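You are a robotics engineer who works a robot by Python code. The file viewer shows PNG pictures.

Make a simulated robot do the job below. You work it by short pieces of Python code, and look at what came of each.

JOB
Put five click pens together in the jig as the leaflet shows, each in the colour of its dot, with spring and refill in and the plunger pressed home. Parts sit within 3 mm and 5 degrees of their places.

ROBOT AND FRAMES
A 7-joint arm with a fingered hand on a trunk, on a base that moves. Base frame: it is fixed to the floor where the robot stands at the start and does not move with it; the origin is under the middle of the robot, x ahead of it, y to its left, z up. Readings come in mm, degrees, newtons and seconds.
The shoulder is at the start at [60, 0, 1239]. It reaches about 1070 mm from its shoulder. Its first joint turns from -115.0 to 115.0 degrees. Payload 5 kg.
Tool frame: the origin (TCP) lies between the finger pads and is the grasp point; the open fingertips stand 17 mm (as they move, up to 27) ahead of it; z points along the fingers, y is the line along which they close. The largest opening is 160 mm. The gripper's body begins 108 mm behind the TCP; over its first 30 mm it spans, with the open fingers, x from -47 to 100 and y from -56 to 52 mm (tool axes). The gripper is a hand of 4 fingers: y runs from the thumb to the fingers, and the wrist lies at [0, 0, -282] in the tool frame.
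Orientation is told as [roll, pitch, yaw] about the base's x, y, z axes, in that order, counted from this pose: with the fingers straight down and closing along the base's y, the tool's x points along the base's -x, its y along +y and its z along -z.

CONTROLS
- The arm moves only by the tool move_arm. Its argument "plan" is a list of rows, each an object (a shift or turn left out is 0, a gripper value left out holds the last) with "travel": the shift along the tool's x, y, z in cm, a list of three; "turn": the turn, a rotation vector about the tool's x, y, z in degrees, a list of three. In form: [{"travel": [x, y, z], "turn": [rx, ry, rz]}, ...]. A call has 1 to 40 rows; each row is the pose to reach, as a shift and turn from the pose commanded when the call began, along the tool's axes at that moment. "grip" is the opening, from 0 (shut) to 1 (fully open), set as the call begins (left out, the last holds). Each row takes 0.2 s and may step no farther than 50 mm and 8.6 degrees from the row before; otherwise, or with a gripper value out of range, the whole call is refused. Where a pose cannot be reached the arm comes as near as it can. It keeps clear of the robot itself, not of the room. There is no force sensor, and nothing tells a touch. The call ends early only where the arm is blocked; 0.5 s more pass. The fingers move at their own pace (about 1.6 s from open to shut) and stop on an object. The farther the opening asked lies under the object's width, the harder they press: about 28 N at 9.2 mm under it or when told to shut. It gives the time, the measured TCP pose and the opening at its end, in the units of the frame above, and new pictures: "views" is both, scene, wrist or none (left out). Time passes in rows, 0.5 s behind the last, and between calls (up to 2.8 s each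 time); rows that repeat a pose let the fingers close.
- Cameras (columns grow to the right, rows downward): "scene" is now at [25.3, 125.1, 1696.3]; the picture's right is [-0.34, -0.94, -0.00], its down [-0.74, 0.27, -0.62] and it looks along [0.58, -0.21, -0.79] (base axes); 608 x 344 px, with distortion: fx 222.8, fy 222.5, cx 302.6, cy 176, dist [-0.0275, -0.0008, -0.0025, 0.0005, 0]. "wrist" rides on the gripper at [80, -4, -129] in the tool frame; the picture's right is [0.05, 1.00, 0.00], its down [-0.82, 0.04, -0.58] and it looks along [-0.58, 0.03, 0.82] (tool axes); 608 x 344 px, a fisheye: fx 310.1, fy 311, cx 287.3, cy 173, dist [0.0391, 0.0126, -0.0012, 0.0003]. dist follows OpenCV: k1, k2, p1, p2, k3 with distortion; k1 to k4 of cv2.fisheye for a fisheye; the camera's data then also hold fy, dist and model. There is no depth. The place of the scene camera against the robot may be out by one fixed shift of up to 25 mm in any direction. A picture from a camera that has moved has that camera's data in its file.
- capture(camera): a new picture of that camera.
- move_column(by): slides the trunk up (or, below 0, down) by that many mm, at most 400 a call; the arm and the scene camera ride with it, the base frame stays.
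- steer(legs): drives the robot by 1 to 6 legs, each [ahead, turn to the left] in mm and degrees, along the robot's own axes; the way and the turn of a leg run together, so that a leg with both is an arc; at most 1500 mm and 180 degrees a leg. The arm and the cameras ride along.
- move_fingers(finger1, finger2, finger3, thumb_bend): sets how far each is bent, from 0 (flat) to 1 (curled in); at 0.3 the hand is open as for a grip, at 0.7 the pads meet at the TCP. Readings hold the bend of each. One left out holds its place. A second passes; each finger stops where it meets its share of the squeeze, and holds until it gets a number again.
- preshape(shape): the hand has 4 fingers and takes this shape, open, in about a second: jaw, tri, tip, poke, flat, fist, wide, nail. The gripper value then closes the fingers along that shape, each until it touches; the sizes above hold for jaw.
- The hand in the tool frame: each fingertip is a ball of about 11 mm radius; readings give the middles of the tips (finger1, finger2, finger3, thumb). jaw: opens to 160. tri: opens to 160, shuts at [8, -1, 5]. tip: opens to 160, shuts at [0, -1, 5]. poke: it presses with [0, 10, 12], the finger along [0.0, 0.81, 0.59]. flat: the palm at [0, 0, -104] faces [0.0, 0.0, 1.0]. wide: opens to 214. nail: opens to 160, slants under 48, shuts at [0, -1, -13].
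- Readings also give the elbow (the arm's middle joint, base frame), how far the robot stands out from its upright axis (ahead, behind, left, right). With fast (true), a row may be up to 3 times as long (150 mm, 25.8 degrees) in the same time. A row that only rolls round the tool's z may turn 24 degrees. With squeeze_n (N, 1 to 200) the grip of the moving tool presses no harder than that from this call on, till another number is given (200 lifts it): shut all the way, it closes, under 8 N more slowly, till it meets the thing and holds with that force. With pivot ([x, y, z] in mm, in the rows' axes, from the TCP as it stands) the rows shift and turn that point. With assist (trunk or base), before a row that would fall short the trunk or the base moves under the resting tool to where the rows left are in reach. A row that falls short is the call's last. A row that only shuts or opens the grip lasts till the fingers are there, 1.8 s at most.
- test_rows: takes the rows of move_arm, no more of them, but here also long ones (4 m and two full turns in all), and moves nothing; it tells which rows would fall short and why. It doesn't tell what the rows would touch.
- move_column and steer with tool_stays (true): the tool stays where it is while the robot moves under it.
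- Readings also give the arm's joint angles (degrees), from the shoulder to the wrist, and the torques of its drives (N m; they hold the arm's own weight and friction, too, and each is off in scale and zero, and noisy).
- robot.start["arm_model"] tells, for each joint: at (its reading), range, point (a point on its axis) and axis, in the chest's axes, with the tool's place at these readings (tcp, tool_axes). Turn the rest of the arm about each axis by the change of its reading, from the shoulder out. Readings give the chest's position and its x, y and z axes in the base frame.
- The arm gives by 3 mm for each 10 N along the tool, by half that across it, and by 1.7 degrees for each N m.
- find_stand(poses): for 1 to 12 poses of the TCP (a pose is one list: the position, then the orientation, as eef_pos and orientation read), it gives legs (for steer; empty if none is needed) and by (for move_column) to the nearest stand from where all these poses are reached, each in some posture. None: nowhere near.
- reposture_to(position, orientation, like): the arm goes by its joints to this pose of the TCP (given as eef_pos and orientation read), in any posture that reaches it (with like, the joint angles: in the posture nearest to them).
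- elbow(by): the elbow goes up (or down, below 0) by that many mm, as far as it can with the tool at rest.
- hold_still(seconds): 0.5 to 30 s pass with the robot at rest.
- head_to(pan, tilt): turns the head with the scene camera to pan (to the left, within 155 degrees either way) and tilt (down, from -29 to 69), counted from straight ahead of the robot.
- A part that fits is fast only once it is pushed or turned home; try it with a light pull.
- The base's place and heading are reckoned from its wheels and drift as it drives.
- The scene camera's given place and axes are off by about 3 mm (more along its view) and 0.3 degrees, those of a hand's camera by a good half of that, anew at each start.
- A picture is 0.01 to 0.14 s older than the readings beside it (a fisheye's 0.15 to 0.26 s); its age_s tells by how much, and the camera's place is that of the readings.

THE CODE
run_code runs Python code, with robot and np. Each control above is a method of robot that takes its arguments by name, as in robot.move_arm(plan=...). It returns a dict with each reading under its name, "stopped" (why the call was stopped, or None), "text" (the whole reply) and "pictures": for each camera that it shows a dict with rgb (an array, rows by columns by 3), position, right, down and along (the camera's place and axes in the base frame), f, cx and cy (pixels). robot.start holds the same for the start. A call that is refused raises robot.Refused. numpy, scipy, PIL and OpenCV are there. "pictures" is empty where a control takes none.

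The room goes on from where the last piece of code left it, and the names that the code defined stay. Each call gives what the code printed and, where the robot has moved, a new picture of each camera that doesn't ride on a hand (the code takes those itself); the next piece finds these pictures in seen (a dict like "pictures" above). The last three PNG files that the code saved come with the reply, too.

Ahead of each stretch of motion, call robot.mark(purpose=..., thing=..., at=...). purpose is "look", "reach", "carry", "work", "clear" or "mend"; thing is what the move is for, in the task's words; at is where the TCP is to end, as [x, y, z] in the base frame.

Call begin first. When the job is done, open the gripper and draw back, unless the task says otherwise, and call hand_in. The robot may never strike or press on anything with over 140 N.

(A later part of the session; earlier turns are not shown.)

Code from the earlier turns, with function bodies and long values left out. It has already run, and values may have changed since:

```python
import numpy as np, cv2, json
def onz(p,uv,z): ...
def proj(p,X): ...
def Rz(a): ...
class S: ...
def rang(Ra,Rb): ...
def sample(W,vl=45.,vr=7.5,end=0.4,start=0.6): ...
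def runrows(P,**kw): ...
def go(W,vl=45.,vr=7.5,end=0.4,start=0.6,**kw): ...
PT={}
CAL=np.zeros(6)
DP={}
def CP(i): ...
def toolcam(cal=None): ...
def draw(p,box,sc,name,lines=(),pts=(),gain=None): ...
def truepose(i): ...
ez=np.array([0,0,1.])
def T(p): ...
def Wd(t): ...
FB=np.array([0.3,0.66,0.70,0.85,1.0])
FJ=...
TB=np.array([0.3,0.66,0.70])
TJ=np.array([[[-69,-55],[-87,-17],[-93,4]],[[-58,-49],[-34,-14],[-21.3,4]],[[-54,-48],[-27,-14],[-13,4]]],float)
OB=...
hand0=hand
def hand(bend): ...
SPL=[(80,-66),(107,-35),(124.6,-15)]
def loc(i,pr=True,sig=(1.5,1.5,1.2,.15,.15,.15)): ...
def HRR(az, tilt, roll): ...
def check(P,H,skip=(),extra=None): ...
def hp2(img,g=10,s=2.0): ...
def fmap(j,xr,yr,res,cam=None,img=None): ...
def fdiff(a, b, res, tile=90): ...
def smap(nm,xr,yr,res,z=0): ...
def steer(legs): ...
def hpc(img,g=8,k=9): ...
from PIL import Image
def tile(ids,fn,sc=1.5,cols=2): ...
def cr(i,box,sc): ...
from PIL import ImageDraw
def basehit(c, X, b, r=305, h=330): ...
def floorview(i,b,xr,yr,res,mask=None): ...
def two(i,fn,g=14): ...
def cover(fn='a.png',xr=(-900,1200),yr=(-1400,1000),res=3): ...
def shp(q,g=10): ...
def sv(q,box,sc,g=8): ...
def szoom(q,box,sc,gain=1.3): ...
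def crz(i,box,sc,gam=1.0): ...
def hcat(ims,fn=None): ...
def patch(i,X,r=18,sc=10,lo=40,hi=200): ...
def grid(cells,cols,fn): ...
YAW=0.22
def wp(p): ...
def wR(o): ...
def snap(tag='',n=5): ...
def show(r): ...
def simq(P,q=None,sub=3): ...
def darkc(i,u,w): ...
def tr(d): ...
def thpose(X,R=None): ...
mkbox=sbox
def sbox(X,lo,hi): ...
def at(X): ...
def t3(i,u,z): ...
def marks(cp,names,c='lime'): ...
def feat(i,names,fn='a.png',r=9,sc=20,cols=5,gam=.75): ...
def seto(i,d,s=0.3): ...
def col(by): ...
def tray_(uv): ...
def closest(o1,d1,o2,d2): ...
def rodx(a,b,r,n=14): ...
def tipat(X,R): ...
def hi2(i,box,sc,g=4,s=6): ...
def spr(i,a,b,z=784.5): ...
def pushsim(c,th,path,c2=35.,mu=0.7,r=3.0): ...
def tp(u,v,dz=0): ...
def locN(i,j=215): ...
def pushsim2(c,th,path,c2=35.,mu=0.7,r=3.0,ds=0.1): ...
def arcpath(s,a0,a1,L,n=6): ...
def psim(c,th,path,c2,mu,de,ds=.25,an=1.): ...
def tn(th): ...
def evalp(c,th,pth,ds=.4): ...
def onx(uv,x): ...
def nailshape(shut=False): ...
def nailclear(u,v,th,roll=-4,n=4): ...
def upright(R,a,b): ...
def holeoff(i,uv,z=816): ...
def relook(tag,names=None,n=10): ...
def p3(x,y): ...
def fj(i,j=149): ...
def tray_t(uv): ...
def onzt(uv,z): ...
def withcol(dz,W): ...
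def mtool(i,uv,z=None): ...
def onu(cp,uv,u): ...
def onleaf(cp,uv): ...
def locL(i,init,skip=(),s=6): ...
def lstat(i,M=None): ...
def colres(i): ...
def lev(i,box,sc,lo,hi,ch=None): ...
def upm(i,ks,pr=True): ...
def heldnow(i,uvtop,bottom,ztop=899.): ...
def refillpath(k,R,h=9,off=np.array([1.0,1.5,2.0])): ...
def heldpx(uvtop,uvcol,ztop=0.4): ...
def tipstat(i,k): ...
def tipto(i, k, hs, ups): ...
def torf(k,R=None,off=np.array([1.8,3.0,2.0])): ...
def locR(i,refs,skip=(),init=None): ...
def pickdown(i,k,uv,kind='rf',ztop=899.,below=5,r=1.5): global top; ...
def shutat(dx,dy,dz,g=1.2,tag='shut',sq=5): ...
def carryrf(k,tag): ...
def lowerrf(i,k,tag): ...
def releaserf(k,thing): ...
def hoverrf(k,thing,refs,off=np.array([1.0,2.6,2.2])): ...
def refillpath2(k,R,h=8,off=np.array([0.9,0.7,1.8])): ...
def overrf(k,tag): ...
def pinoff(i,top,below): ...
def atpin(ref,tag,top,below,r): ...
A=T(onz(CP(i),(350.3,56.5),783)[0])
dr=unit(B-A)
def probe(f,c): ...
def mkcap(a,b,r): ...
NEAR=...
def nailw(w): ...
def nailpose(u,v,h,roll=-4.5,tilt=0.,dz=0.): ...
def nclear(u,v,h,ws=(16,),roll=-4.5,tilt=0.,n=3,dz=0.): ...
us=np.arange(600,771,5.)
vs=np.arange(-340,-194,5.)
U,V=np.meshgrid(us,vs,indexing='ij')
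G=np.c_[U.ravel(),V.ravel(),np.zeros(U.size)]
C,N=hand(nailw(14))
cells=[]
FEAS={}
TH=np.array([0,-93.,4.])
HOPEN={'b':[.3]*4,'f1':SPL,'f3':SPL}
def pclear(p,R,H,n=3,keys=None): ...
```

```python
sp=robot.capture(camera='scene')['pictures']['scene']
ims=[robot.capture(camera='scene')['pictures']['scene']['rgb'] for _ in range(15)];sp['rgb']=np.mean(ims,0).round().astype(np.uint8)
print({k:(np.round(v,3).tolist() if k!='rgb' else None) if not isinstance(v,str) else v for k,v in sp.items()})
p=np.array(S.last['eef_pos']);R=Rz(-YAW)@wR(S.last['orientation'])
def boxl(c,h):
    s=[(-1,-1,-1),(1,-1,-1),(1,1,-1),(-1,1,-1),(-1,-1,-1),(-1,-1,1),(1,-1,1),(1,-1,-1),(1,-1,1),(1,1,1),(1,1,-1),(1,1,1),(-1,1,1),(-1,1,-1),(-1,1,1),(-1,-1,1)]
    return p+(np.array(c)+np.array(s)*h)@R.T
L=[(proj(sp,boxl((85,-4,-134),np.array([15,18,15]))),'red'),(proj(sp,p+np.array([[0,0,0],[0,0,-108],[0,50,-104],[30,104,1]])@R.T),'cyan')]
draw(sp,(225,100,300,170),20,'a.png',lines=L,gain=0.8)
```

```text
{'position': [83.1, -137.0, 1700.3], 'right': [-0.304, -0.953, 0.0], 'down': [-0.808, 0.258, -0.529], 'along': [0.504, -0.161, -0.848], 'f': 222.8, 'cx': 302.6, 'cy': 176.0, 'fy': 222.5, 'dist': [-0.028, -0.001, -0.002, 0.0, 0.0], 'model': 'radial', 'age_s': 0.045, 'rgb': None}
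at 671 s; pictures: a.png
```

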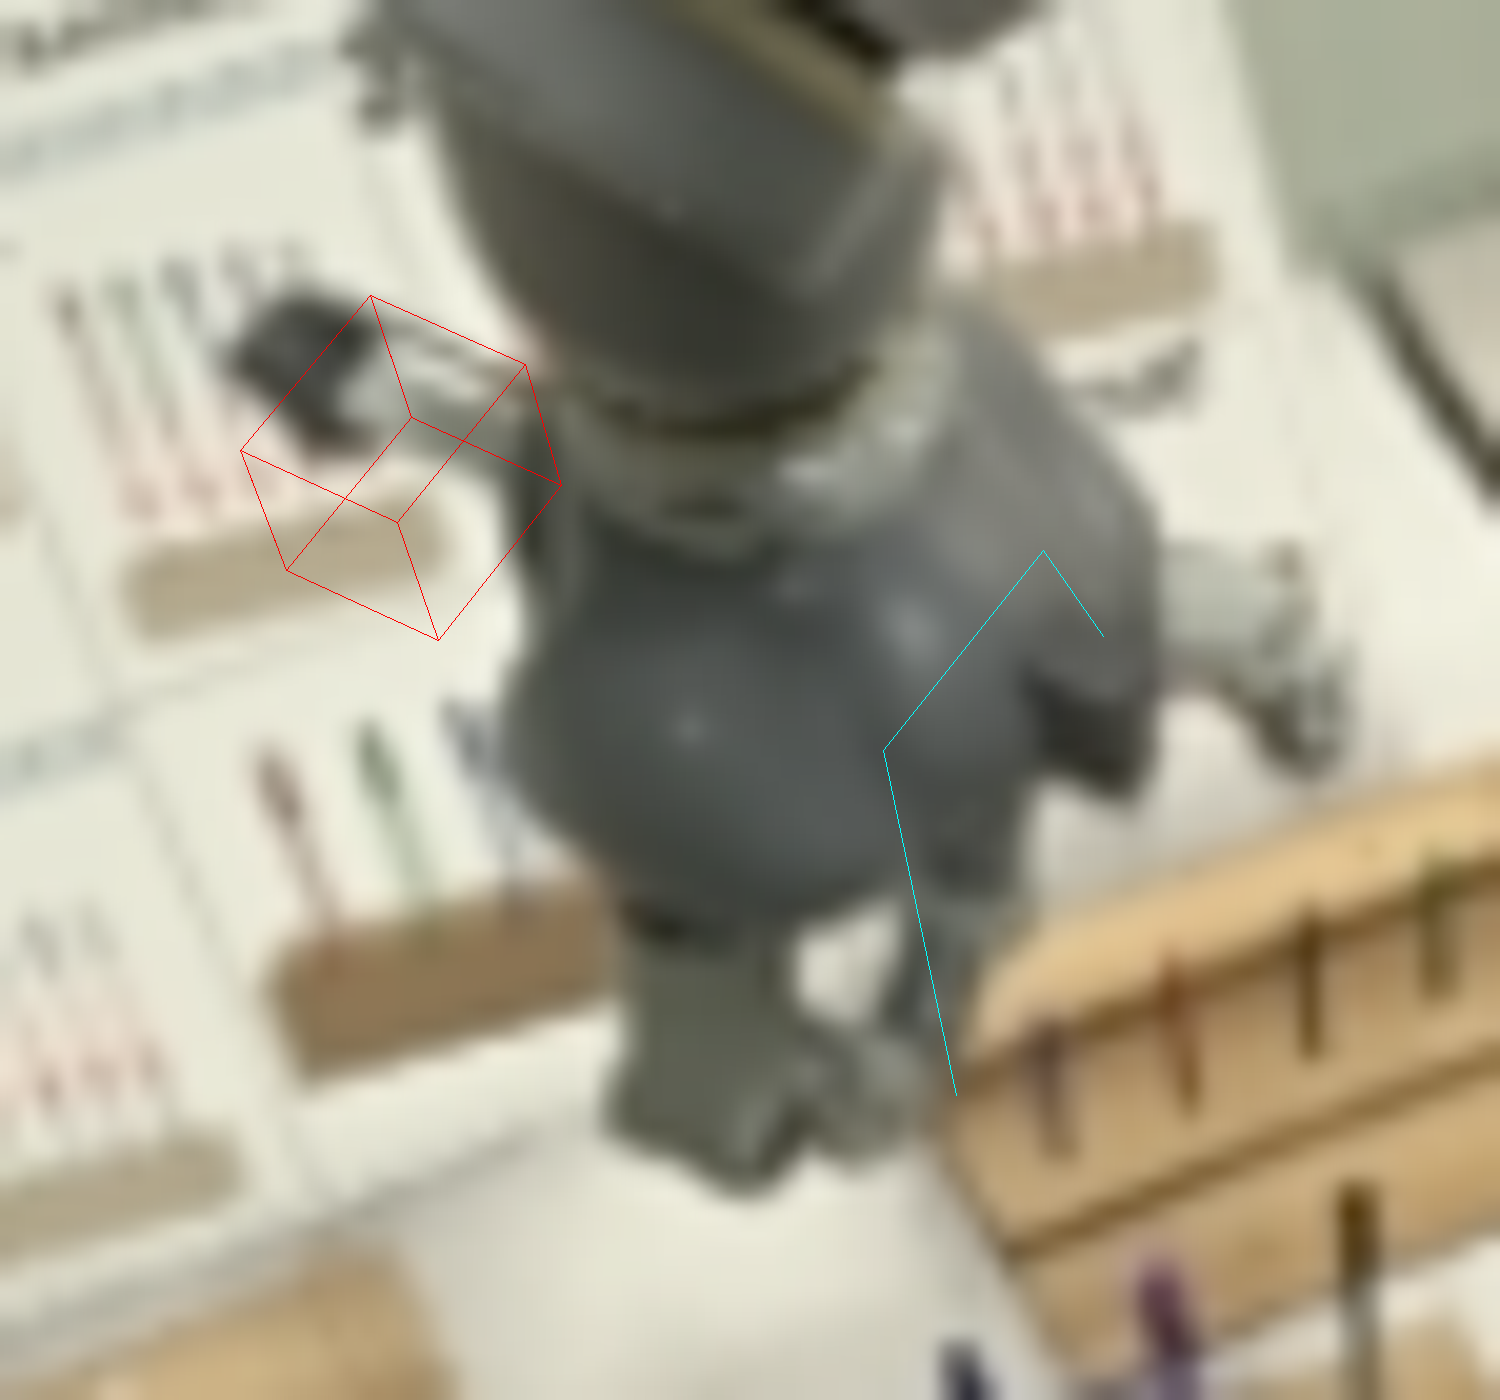

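```python
hand00=hand0
def hand0(bend):
    C,N=hand00(bend);m=[n!='cam' for n in N];C=C[m];N=[n for n in N if n!='cam']
    ex=[[83+8*t,-4,-133-13*t,15] for t in (0,.5,1)]+[[80-50*t,-4,-150-20*t,11] for t in np.linspace(0,1,5)]
    return np.vstack([C,ex]),N+['cam']*len(ex)
us=np.arange(630,731,2.5);vs=np.arange(-310,-199,2.5)
U,V=np.meshgrid(us,vs,indexing='ij');G=np.c_[U.ravel(),V.ravel(),np.zeros(U.size)]
def fmap(h,ws,tilt=0,roll=-4.5):
    o=[]
    for w in ws:
        C,N=hand(nailw(w));p,R=nailpose(0,0,h,roll,tilt);X0=T(p+C[:,:3]@R.T);X=(X0[None]+G[:,None]).reshape(-1,3)
        o.append(np.min([(OB[k](X).reshape(len(G),-1)-C[:,3]).min(1) for k in NEAR],axis=0).reshape(U.shape))
    return np.min(o,0)
cells=[]
for tilt in (0,5):
  for h in (126,132,138,144,150,160,190,200):
    m=fmap(h,(28,12),tilt)
    img=np.zeros(m.shape+(3,),np.uint8);img[m>2]=(0,200,0);img[(m<=2)&(m>-.5)]=(200,200,0);img[(m<=-.5)&(m>-3)]=(160,80,0);img[m<=-3]=(50,0,0)
    im=Image.fromarray(img[::-1,::-1]).resize((len(vs)*10,len(us)*10),Image.NEAREST);d=ImageDraw.Draw(im)
    f=lambda u,v:((vs[-1]-v)*4+5,(us[-1]-u)*4+5)
    d.line([f(*A[:2]),f(*(A+168*dr)[:2])],fill=(100,150,255),width=1);d.line([f(*A[:2]),f(*(A+108*dr)[:2])],fill=(100,150,255),width=4)
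    for v in range(-300,-199,20): d.text((f(0,v)[0]-8,im.height-12),str(v),fill='white')
    for u in range(640,731,20): d.text((2,f(u,0)[1]-5),str(u),fill='white')
    d.text((200,3),'h %d tilt %d'%(h,tilt),fill='white');d.rectangle([0,0,im.width-1,im.height-1],outline='white');cells.append(im)
grid(cells,4,'a.png')
```

```text
at 671 s; pictures: a.png
```

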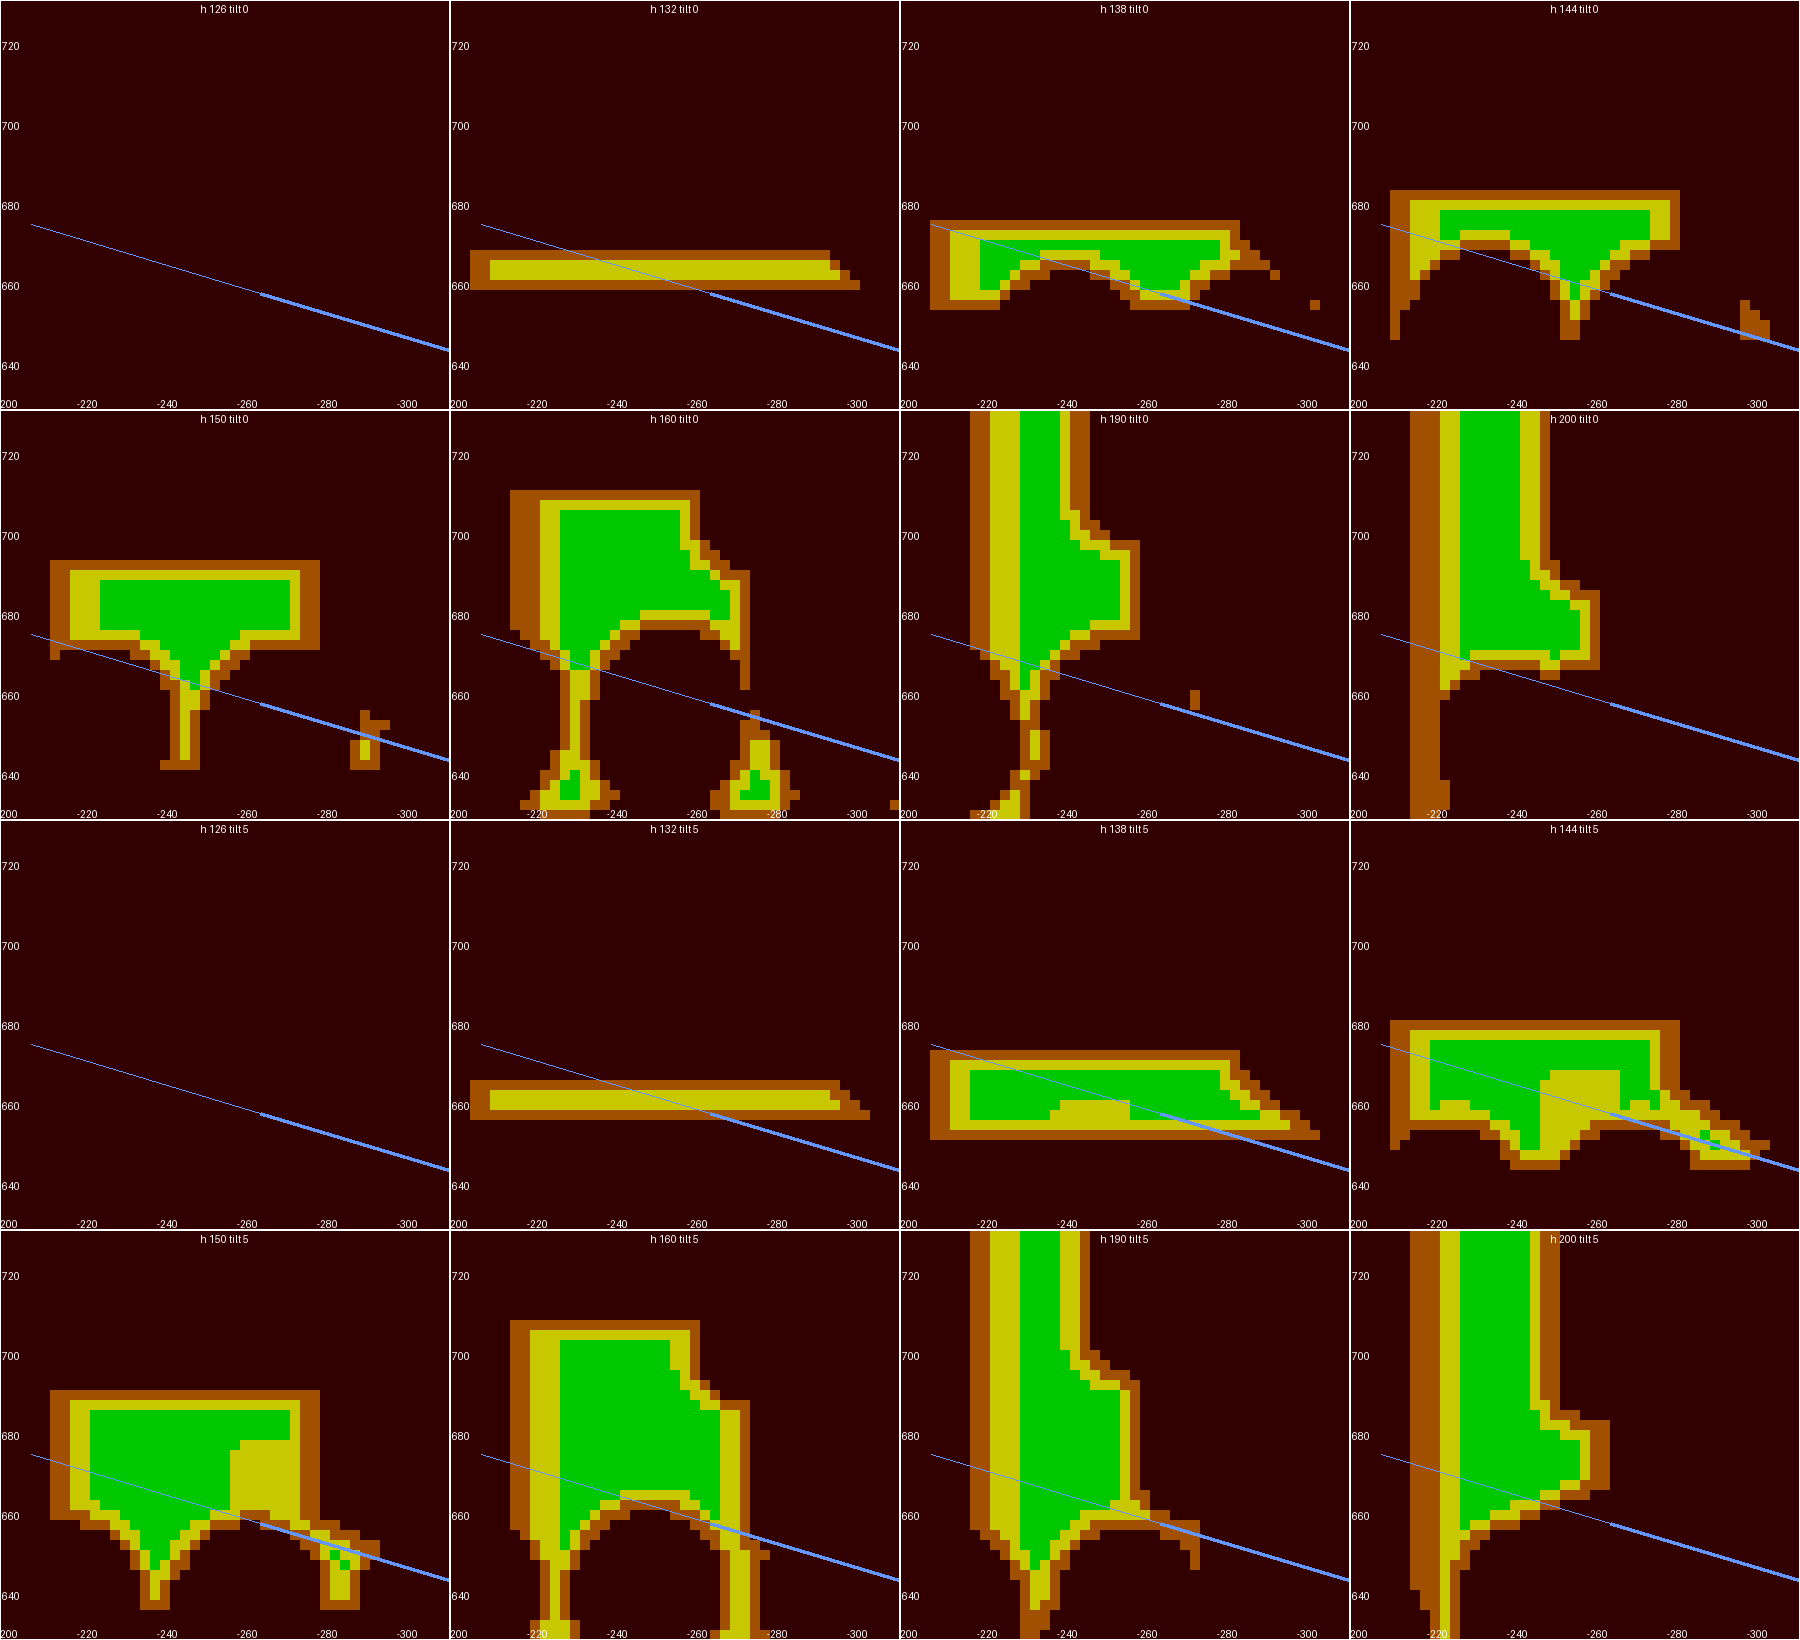

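```python
Rg=HRR(150,3,-25)
X0=Wd(A+92*dr)*[1,1,0]+ez*796.5
offg=np.array([0.5,2.0,1.5])
pg=X0+ez*22-Rg@TH-offg;print(T(pg))
a=T(S.p);b=T(pg)
W=[(Wd([a[0]*.6+b[0]*.4,a[1]*.6+b[1]*.4,1020]),HRR(85,4,-13)),(Wd([a[0]*.1+b[0]*.9,a[1]*.1+b[1]*.9,945]),HRR(135,3,-23)),(pg+ez*30,Rg),(pg,Rg)]
P=sample(W,vl=35,vr=7.8,start=0.5,end=0.3)
check(P,HOPEN)
```

```text
[ 705.82 -218.41  859.92]
q range [ 35.  32.  55.  99. -78.  34. -23.] [ 39.  75.  59. 121. -58.  49.  77.] max step [ 1.2  5.4  1.4  3.6  2.4  2.1 12.6]
17 rows; nearest: [(19.4, 'bar2', 'thtip', 10), (19.7, 'bar1', 'thtip', 9), (25.4, 'table', 'thtip', 16), (41.8, 'leaflet', 'f3tip', 16)]
every row is in reach
at 671 s; pictures: scene
```

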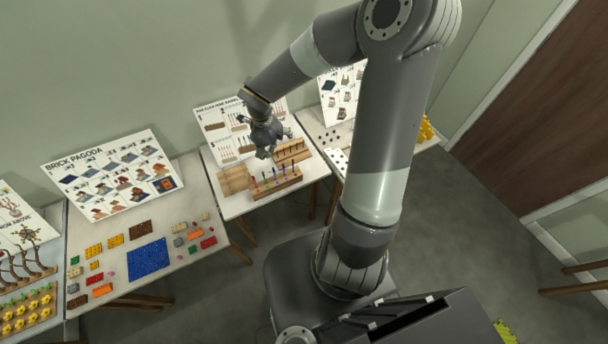

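```python
robot.mark(purpose='mend',thing='fallen blue refill',at=[float(x) for x in pg-ez*24])
S.last=robot.preshape(shape='nail')
runrows(P,squeeze_n=30);S.last=robot.hold_still(seconds=0.5)
snap('thumb over refill',15);i=S.i;DP[i]=np.array([0.5,2,1,0,0,0.])
print(S.last['fingertips'])
crz(i,(0,0,608,344),3,0.9).save('b.png')
feat(i,['jscrewL','jscrewR','rscrewL','rscrewR','tscrewF','tscrewB','trayFR','trayBR','trayFL','trayBL','h0','h1','h2','h3','h4','pl0b','pl1b','pl0t','rf0b','rf1b','rf2b'],'a.png',r=9,sc=14,cols=7)
```

```text
t 675.7 stop None T [ 704.  -213.5  859.9] w 159.9 q [36.2, 74.4, 55.6, 98.7, -76.0, 35.2, -21.4] chest 1252.1
   err [-2.7  4.5 -0. ] [0.11 0.26 0.25]
pic 291 thumb over refill
[[30.1, 123.8, -15.1], [-0.3, 89.1, 7.3], [-31.0, 124.7, -14.9], [-0.3, -93.3, 4.2]]
at 676 s; pictures: scene, b.png, a.png
```

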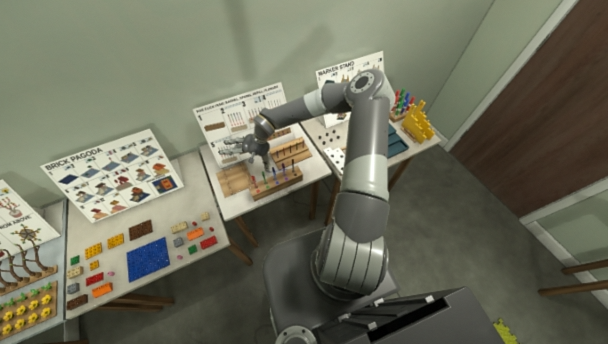

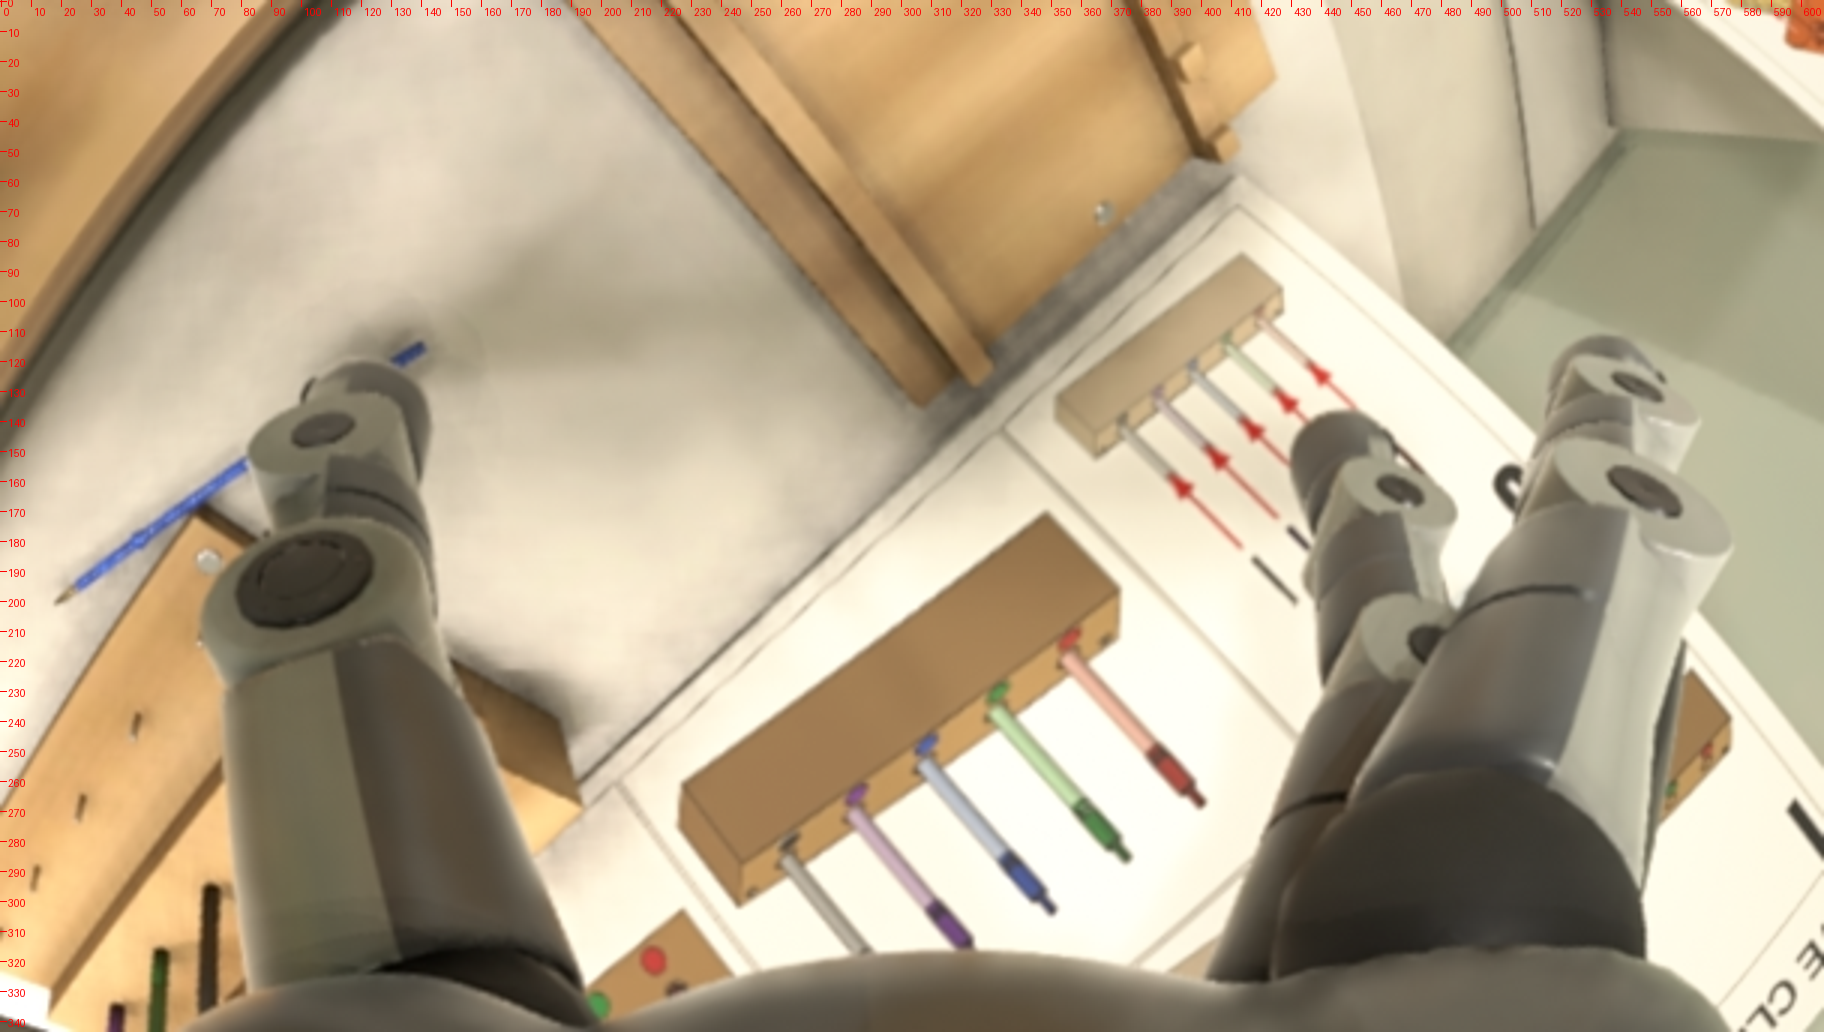

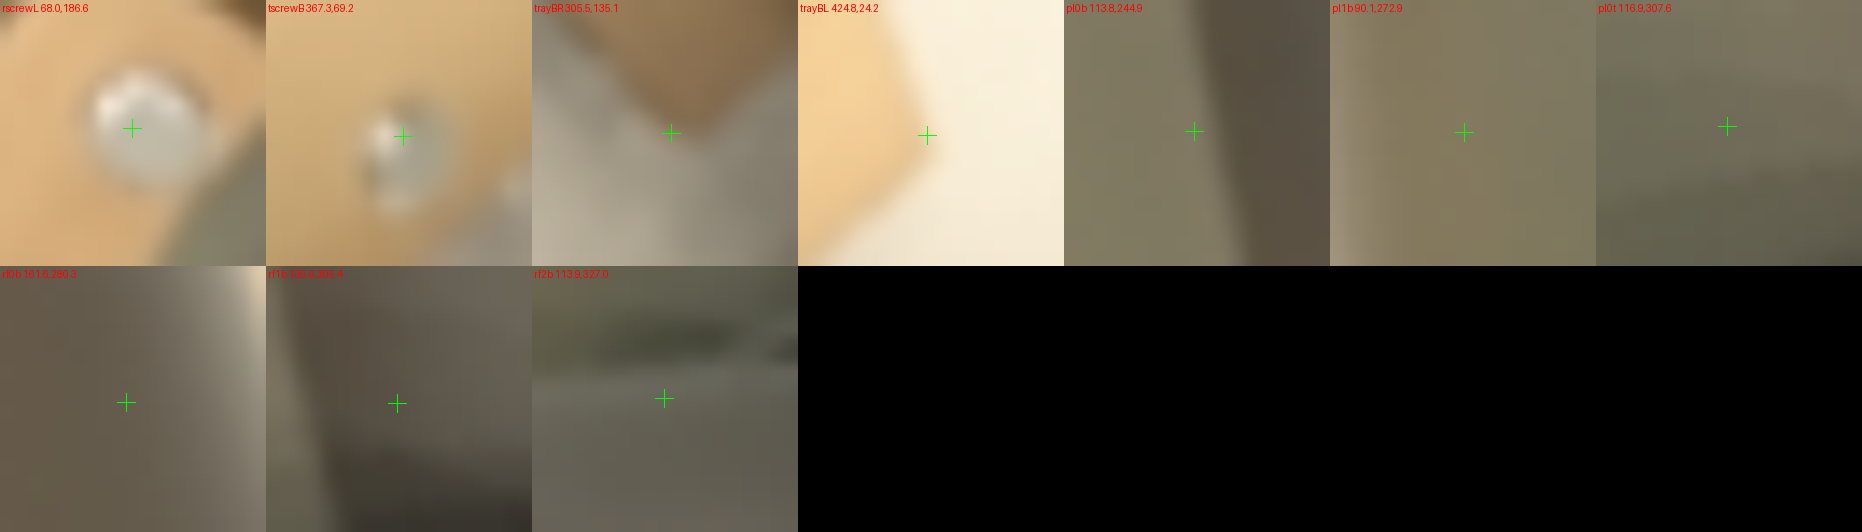

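```python
import inspect
print(S.i, T(S.p))
```

```text
291 [ 705.82 -218.41  859.92]
at 676 s; pictures: none, as the robot has not moved
```

```python
seto(291,{'rscrewL':(1.0,0.3),'tscrewB':(0.5,1.4),'trayBR':(1.3,1.1),'trayBL':(0.9,1.4)})
loc(291,sig=(2.5,2.5,2,.25,.25,.25))
tpp,tR=truepose(291)
print(T(tpp),T(S.p),S.last['fingertips'])
print(T(tpp+tR@TH))
cp=CP(291)
im=Image.fromarray(S.pics[291]['rgb']).resize((1824,1032),Image.BICUBIC);d=ImageDraw.Draw(im)
for n in PT:
    u=proj(cp,PT[n])[0]
    if 0<u[0]<608 and 0<u[1]<344:
        x,y=(u+.5)*3;d.ellipse([x-2,y-2,x+2,y+2],outline=(255,0,0));
print(A,dr)
im.save('a.png')
print(list(PT.keys()))
```

```text
loc 291 [-0.4   1.61  0.69  0.    0.1   0.17] sd [0.36 0.44 0.29] res {'rscrewL': [0.1, 0.1], 'tscrewB': [0.4, -0.1], 'trayBR': [-0.3, -0.1], 'trayBL': [-0.1, 0.1]}
[ 703.24 -211.53  861.1 ] [ 705.82 -218.41  859.92] [[30.1, 123.8, -15.1], [-0.3, 89.1, 7.3], [-31.0, 124.7, -14.9], [-0.3, -93.3, 4.2]]
[ 649.68 -274.54  818.37]
[ 626.53 -367.47  783.  ] [0.29 0.96 0.  ]
['bclip', 'bcol', 'bend', 'btip', 'd0', 'd1', 'd2', 'd3', 'gclip', 'gcol', 'gend', 'gtip', 'h0', 'h1', 'h2', 'h3', 'jigBL', 'jscrewL', 'kclip', 'kcol', 'kend', 'ktip', 'leafBL', 'pclip', 'pcol', 'pend', 'pl0b', 'pl0t', 'pl1b', 'pl1t', 'pl2b', 'pl2t', 'pl3b', 'pl3t', 'pl4b', 'pl4t', 'post0', 'post1', 'post2', 'post3', 'ptip', 'rackBL', 'rclip', 'rcol', 'rend', 'rf0b', 'rf0t', 'rf1b', 'rf1t', 'rf2b', 'rf2t', 'rf3b', 'rf4b', 'rscrewL', 'rtip', 'trayBL', 'trayBR', 'trayFR', 'jigFL', 'trayFL', 'H0', 'H1', 'H2', 'H3', 'H4', 'rf3t', 'rf4t', 'h4', 'd4', 'jscrewR', 'tscrewF', 'tscrewB', 'rscrewR', 'rackFL', 'rackFR', 'm1', 'm2', 'm3', 'm4', 'm0', 'jigBRb', 's1B', 's2B', 's3B', 's1F', 's2F', 's3F', 'holec1', 'holec2', 'holec3', 'holeb2', 'holeb3', 'holef3',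 'tealFL', 'railFend', 'railBend', 'holeb1', 'holef1', 'p3c', 'p3b', 'p3f', 'p3sF', 'p3sB', 'screwN', 'p2sB', 'p2b', 'p1b', 'p1c', 'p2c', 'p1f', 'p2f', 'Lh2', 'Lh3', 'Lh4', 'Ld2', 'Lscr', 'Ljc', 'Ljl', 'Lr0', 'Lr1', 'Lr2', 'Lr3', 'Lf1', 'Lf2', 'Lf3', 'Lf4', 'Lf5', 'Lf6', 'Lf7', 'Lf8', 'Ls0', 'Ls1', 'Ls2', 'Lm0', 'Lclip', 'Lcol', 'Lcb', 'Lck']
at 676 s; pictures: a.png
```

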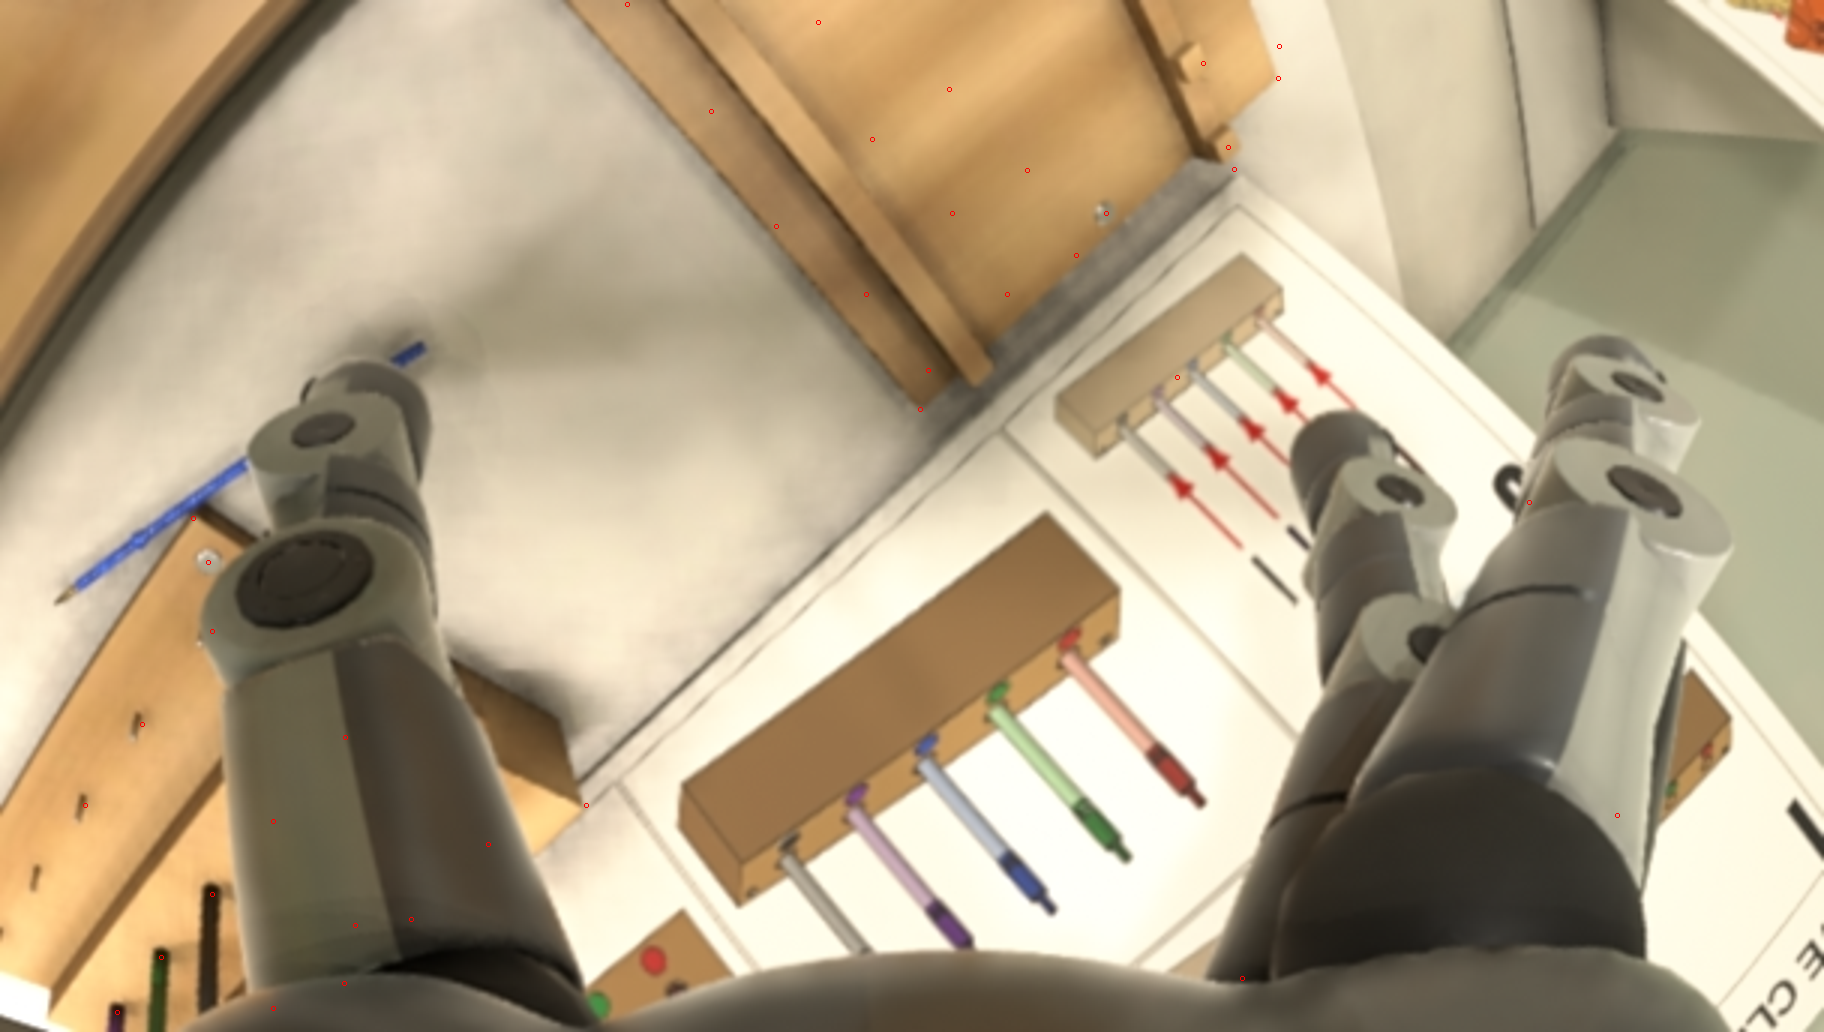

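```python
print(T(S.pics[291]['eef']),T(S.p),rang(S.pics[291]['R'],S.R),rang(tR,S.R))
print(CAL)
for uv in [(18,201),(46,180),(141,115)]:
    print(uv,T(onz(cp,[uv],783.)[0]))
thw=tpp+tR@TH
print(proj(cp,thw),proj(toolcam(),TH))
crz(291,(0,90,180,220),8).save('a.png')
```

```text
[ 703.63 -213.64  860.3 ] [ 705.82 -218.41  859.92] 0.31243391748807164 0.41509737174235584
[-1.53  1.47 -2.21 -0.02 -0.04 -0.06]
(18, 201) [ 625.08 -372.3   783.  ]
(46, 180) [ 633.71 -343.83  783.  ]
(141, 115) [ 656.99 -264.33  783.  ]
[[120.4  142.32]] [[120.4  142.32]]
at 676 s; pictures: a.png
```

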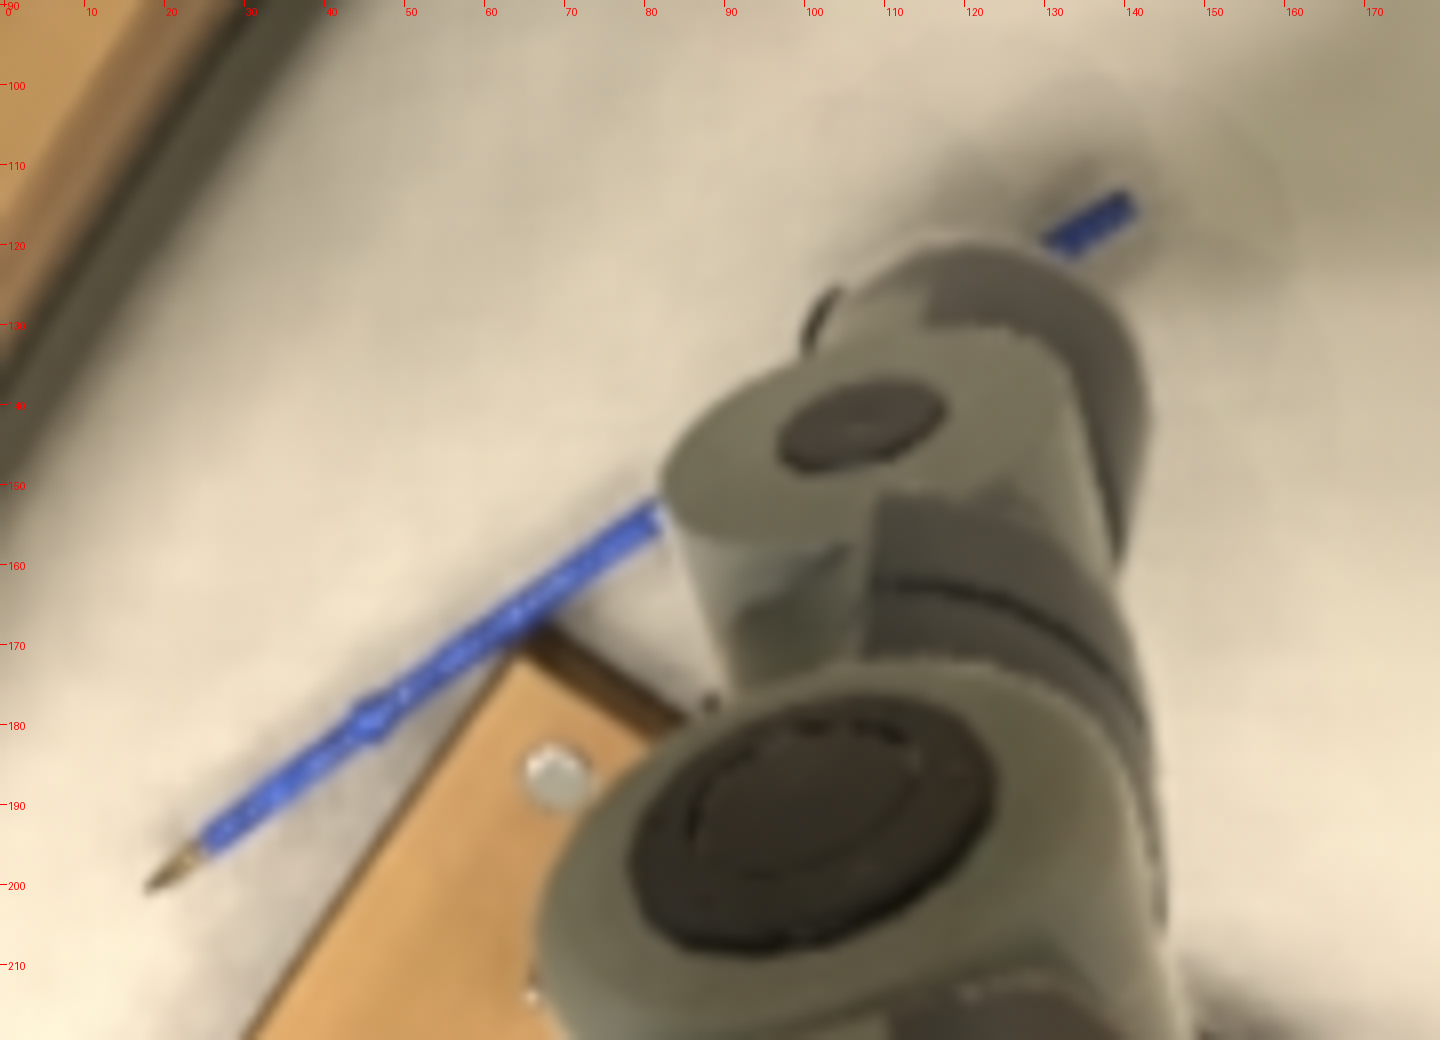

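```python
print(S.last['joint angles']);print([ (j['range']) for j in robot.start['arm_model']['joints']] if 'joints' in robot.start['arm_model'] else robot.start['arm_model'])
print(S.last['text'][:900])
for i in range(283,292):
    p=S.pics[i];print(i,p['tag'],(T(p['eef'])-T(p['cmd'][0])).round(1))
```

```text
[36.1, 74.3, 55.6, 98.8, -76.1, 35.1, -21.2]
{'at': [75.52, 35.92, -19.47, 87.07, -6.07, 69.61, 152.51], 'range': [[-112.0, 112.0], [-18.0, 155.0], [-147.0, 147.0], [2.0, 147.0], [-164.0, 164.0], [-164.0, 164.0], [-172.0, 172.0]], 'point': [[60.0, 0.2, -99.9], [60.0, 0.2, 0.1], [77.0, -65.7, 94.1], [111.6, -252.1, 291.5], [102.0, -379.8, 260.4], [68.8, -607.2, 123.8], [68.8, -607.2, 53.8]], 'axis': [[0.0, -0.0002, -1.0], [0.9682, 0.2501, 0.0], [0.1467, -0.5679, 0.8099], [0.9804, -0.0256, -0.1956], [-0.1241, -0.8506, -0.5109], [0.7681, -0.3994, -0.5005], [-0.0008, -0.0005, -1.0]], 'slides': [False, False, False, False, False, False, False], 'tcp': [68.6, -607.4, -157.9], 'tool_axes': [[-1.0, -0.0007, 0.0008], [-0.0007, 1.0, -0.0005], [-0.0008, -0.0005, -1.0]]}
time: 676.2
eef_pos: [724.0, -90.2, 860.3]
orientation: [25.0, 2.9, -28.7]
gripper_width: 159.9
shape: nail
bend: [0.02, 0.3, 0.01, 0.3]
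fingertips: [[30.1, 123.8, -15.1], [-0.3, 89.1, 7.3], [-31.0, 124.7, -14.9], [-0.3, -93.3, 4.2]]
joint angles: [36.1, 74.3, 55.6, 98.8, -76.1, 35.1, -21.2]
joint torques: [0.19, -24.42, 12.14, -3.57, 0.09, -0.73, 0.28]
elbow: [461.1, -448.0, 1338.0]
trunk travel left (down, up): [-861.0, 129.0]
robot x, y, heading: [67.9, -268.3, 2.5]
stands out: [759.0, 302.0, 345.0, 345.0]
chest position: [71.6, -265.9, 1252.1]
chest axes: [[0.9993, 0.0386, 0.0], [-0.0386, 0.9993, 0.0], [0.0, 0.0, 1.0]]
head pan, tilt: [-19.9, 58.0]
283 rf in red [-2.   1.2  0. ]
284 red refill released [-2.   0.6 -0.8]
285 hover rf4 [-1.2  1.8 -2.3]
286 at rf4 b [-1.   0.9 -1.6]
287 rf4 shut b [-0.9  0.9 -1.5]
288 rf4 lifted b [-1.2  0.7 -3.3]
289 rf over blue [-3.   1.6  0.3]
290 blue fallen [-3.   1.6  0.3]
291 thumb over refill [-2.2  4.8  0.4]
at 676 s; pictures: none, as the robot has not moved
```

```python
th=tpp+tR@TH
robot.mark(purpose='mend',thing='fallen blue refill',at=[float(x) for x in S.last['eef_pos']])
tgt=Wd([652.8,-278.5,805.5])
go([(S.p+(tgt-th),S.R)])
S.last=robot.hold_still(seconds=0.5);show(S.last)
snap('thumb low over refill')
i=S.i
locR(i,[291],init=DP[291])
tpp,tR=truepose(i);th=tpp+tR@TH;print(T(th))
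crz(i,(0,80,200,230),8).save('a.png')
```

```text
t 676.7 stop None T [ 708.4 -217.9  846.6] w 159.9 q [36.2, 76.2, 55.5, 97.2, -76.9, 35.5, -22.4] chest 1249.8
   err [-1.4  4.3 -0.5] [0.11 0.26 0.25]
t 677.2 stop None T [ 706.6 -218.   845.8] w 159.9 q [36.2, 76.2, 55.4, 97.3, -77.0, 35.4, -22.2] chest 1250.5
   err [-3.1  3.9 -1.3] [0.11 0.26 0.25]
pic 292 thumb low over refill
loc 292 [ 0.91  1.92 -0.07 -0.04  0.13  0.1 ] sd [0.34 0.44 0.33] res {'rscrewL': [0.1, 0.2], 'tscrewB': [0.4, -0.2], 'trayBR': [-0.4, -0.4], 'trayBL': [-0.1, 0.3]}
[ 653.72 -279.56  803.88]
at 677 s; pictures: scene, a.png
```

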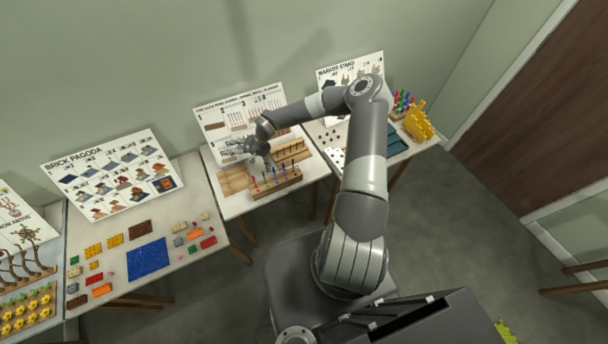

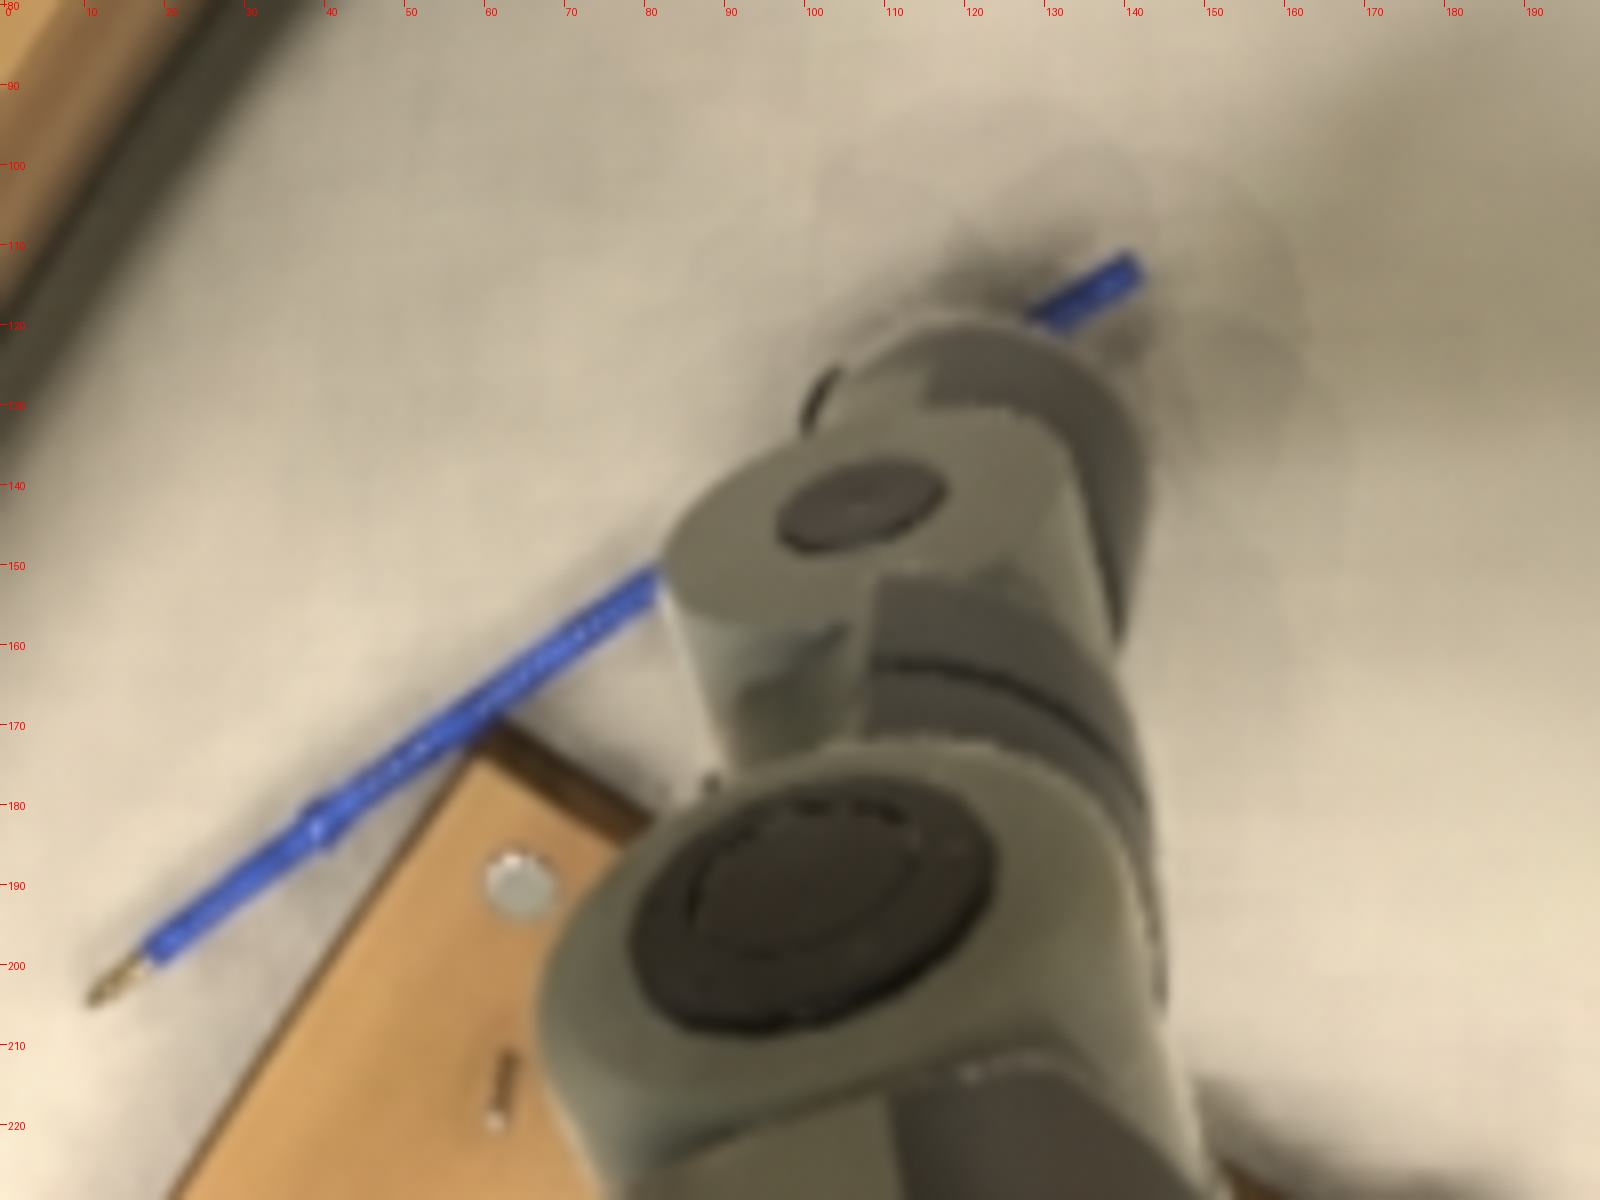

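```python
cp=CP(292)
pts=[T(onz(cp,[uv],783.)[0]) for uv in [(10.5,204.7),(39,182.3),(80,153),(130,119.8),(141.3,112.8)]]
print(np.round(pts,1))
P_=np.array(pts)[:,:2];c_=P_.mean(0);d_=np.linalg.svd(P_-c_)[2][0];d_*=np.sign(d_[1]);n_=np.array([d_[1],-d_[0]])
print(d_,(P_-c_)@n_,'thumb off',(T(th)[:2]-c_)@n_)
# camera ray for the thumb
print(T(cp['position']))
```

```text
[[ 624.8 -371.8  783. ]
 [ 632.9 -343.8  783. ]
 [ 643.3 -309.3  783. ]
 [ 654.3 -272.3  783. ]
 [ 656.7 -264.4  783. ]]
[0.29 0.96] [ 0.09 -0.14  0.03 -0.01  0.03] thumb off 1.5037970535175493
[ 611.47 -217.28  967.81]
at 677 s; pictures: none, as the robot has not moved
```

```python
col(-10)
S.last=robot.hold_still(seconds=0.5);show(S.last);print(S.last['fingertips'],S.last['joint torques'])
snap('thumb on refill')
i=S.i
locR(i,[292],init=DP[292])
tpp,tR=truepose(i);th=tpp+tR@np.array(S.last['fingertips'][3]);print(T(th))
hcat([crz(292,(60,90,170,190),8),crz(i,(60,90,170,190),8)]).save('a.png')
```

```text
t 677.8 stop None T [ 707.4 -217.4  838.4] w 159.9 q [35.9, 76.3, 55.4, 97.0, -77.3, 35.9, -22.1] chest 1243.2
   err [-2.4  4.7 -1.4] [-0.29  0.36  0.37]
t 678.3 stop None T [ 707.5 -217.3  838.1] w 159.9 q [35.8, 76.2, 55.3, 96.9, -77.3, 36.0, -22.1] chest 1243.5
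   err [-2.4  4.8 -1.7] [-0.6   0.42  0.39]
[[29.9, 124.5, -15.3], [-0.3, 89.1, 7.3], [-31.0, 124.7, -14.9], [-0.3, -93.3, 4.2]] [0.04, -22.8, 9.83, -3.47, 0.06, -0.53, 0.15]
pic 293 thumb on refill
loc 293 [ 0.08  2.44  0.59 -0.08  0.16  0.11] sd [0.32 0.42 0.3 ] res {'rscrewL': [0.0, 0.2], 'tscrewB': [0.4, 0.1], 'trayBR': [-0.2, -0.6], 'trayBL': [-0.1, 0.2]}
[ 653.65 -279.76  796.7 ]
at 678 s; pictures: scene, a.png
```

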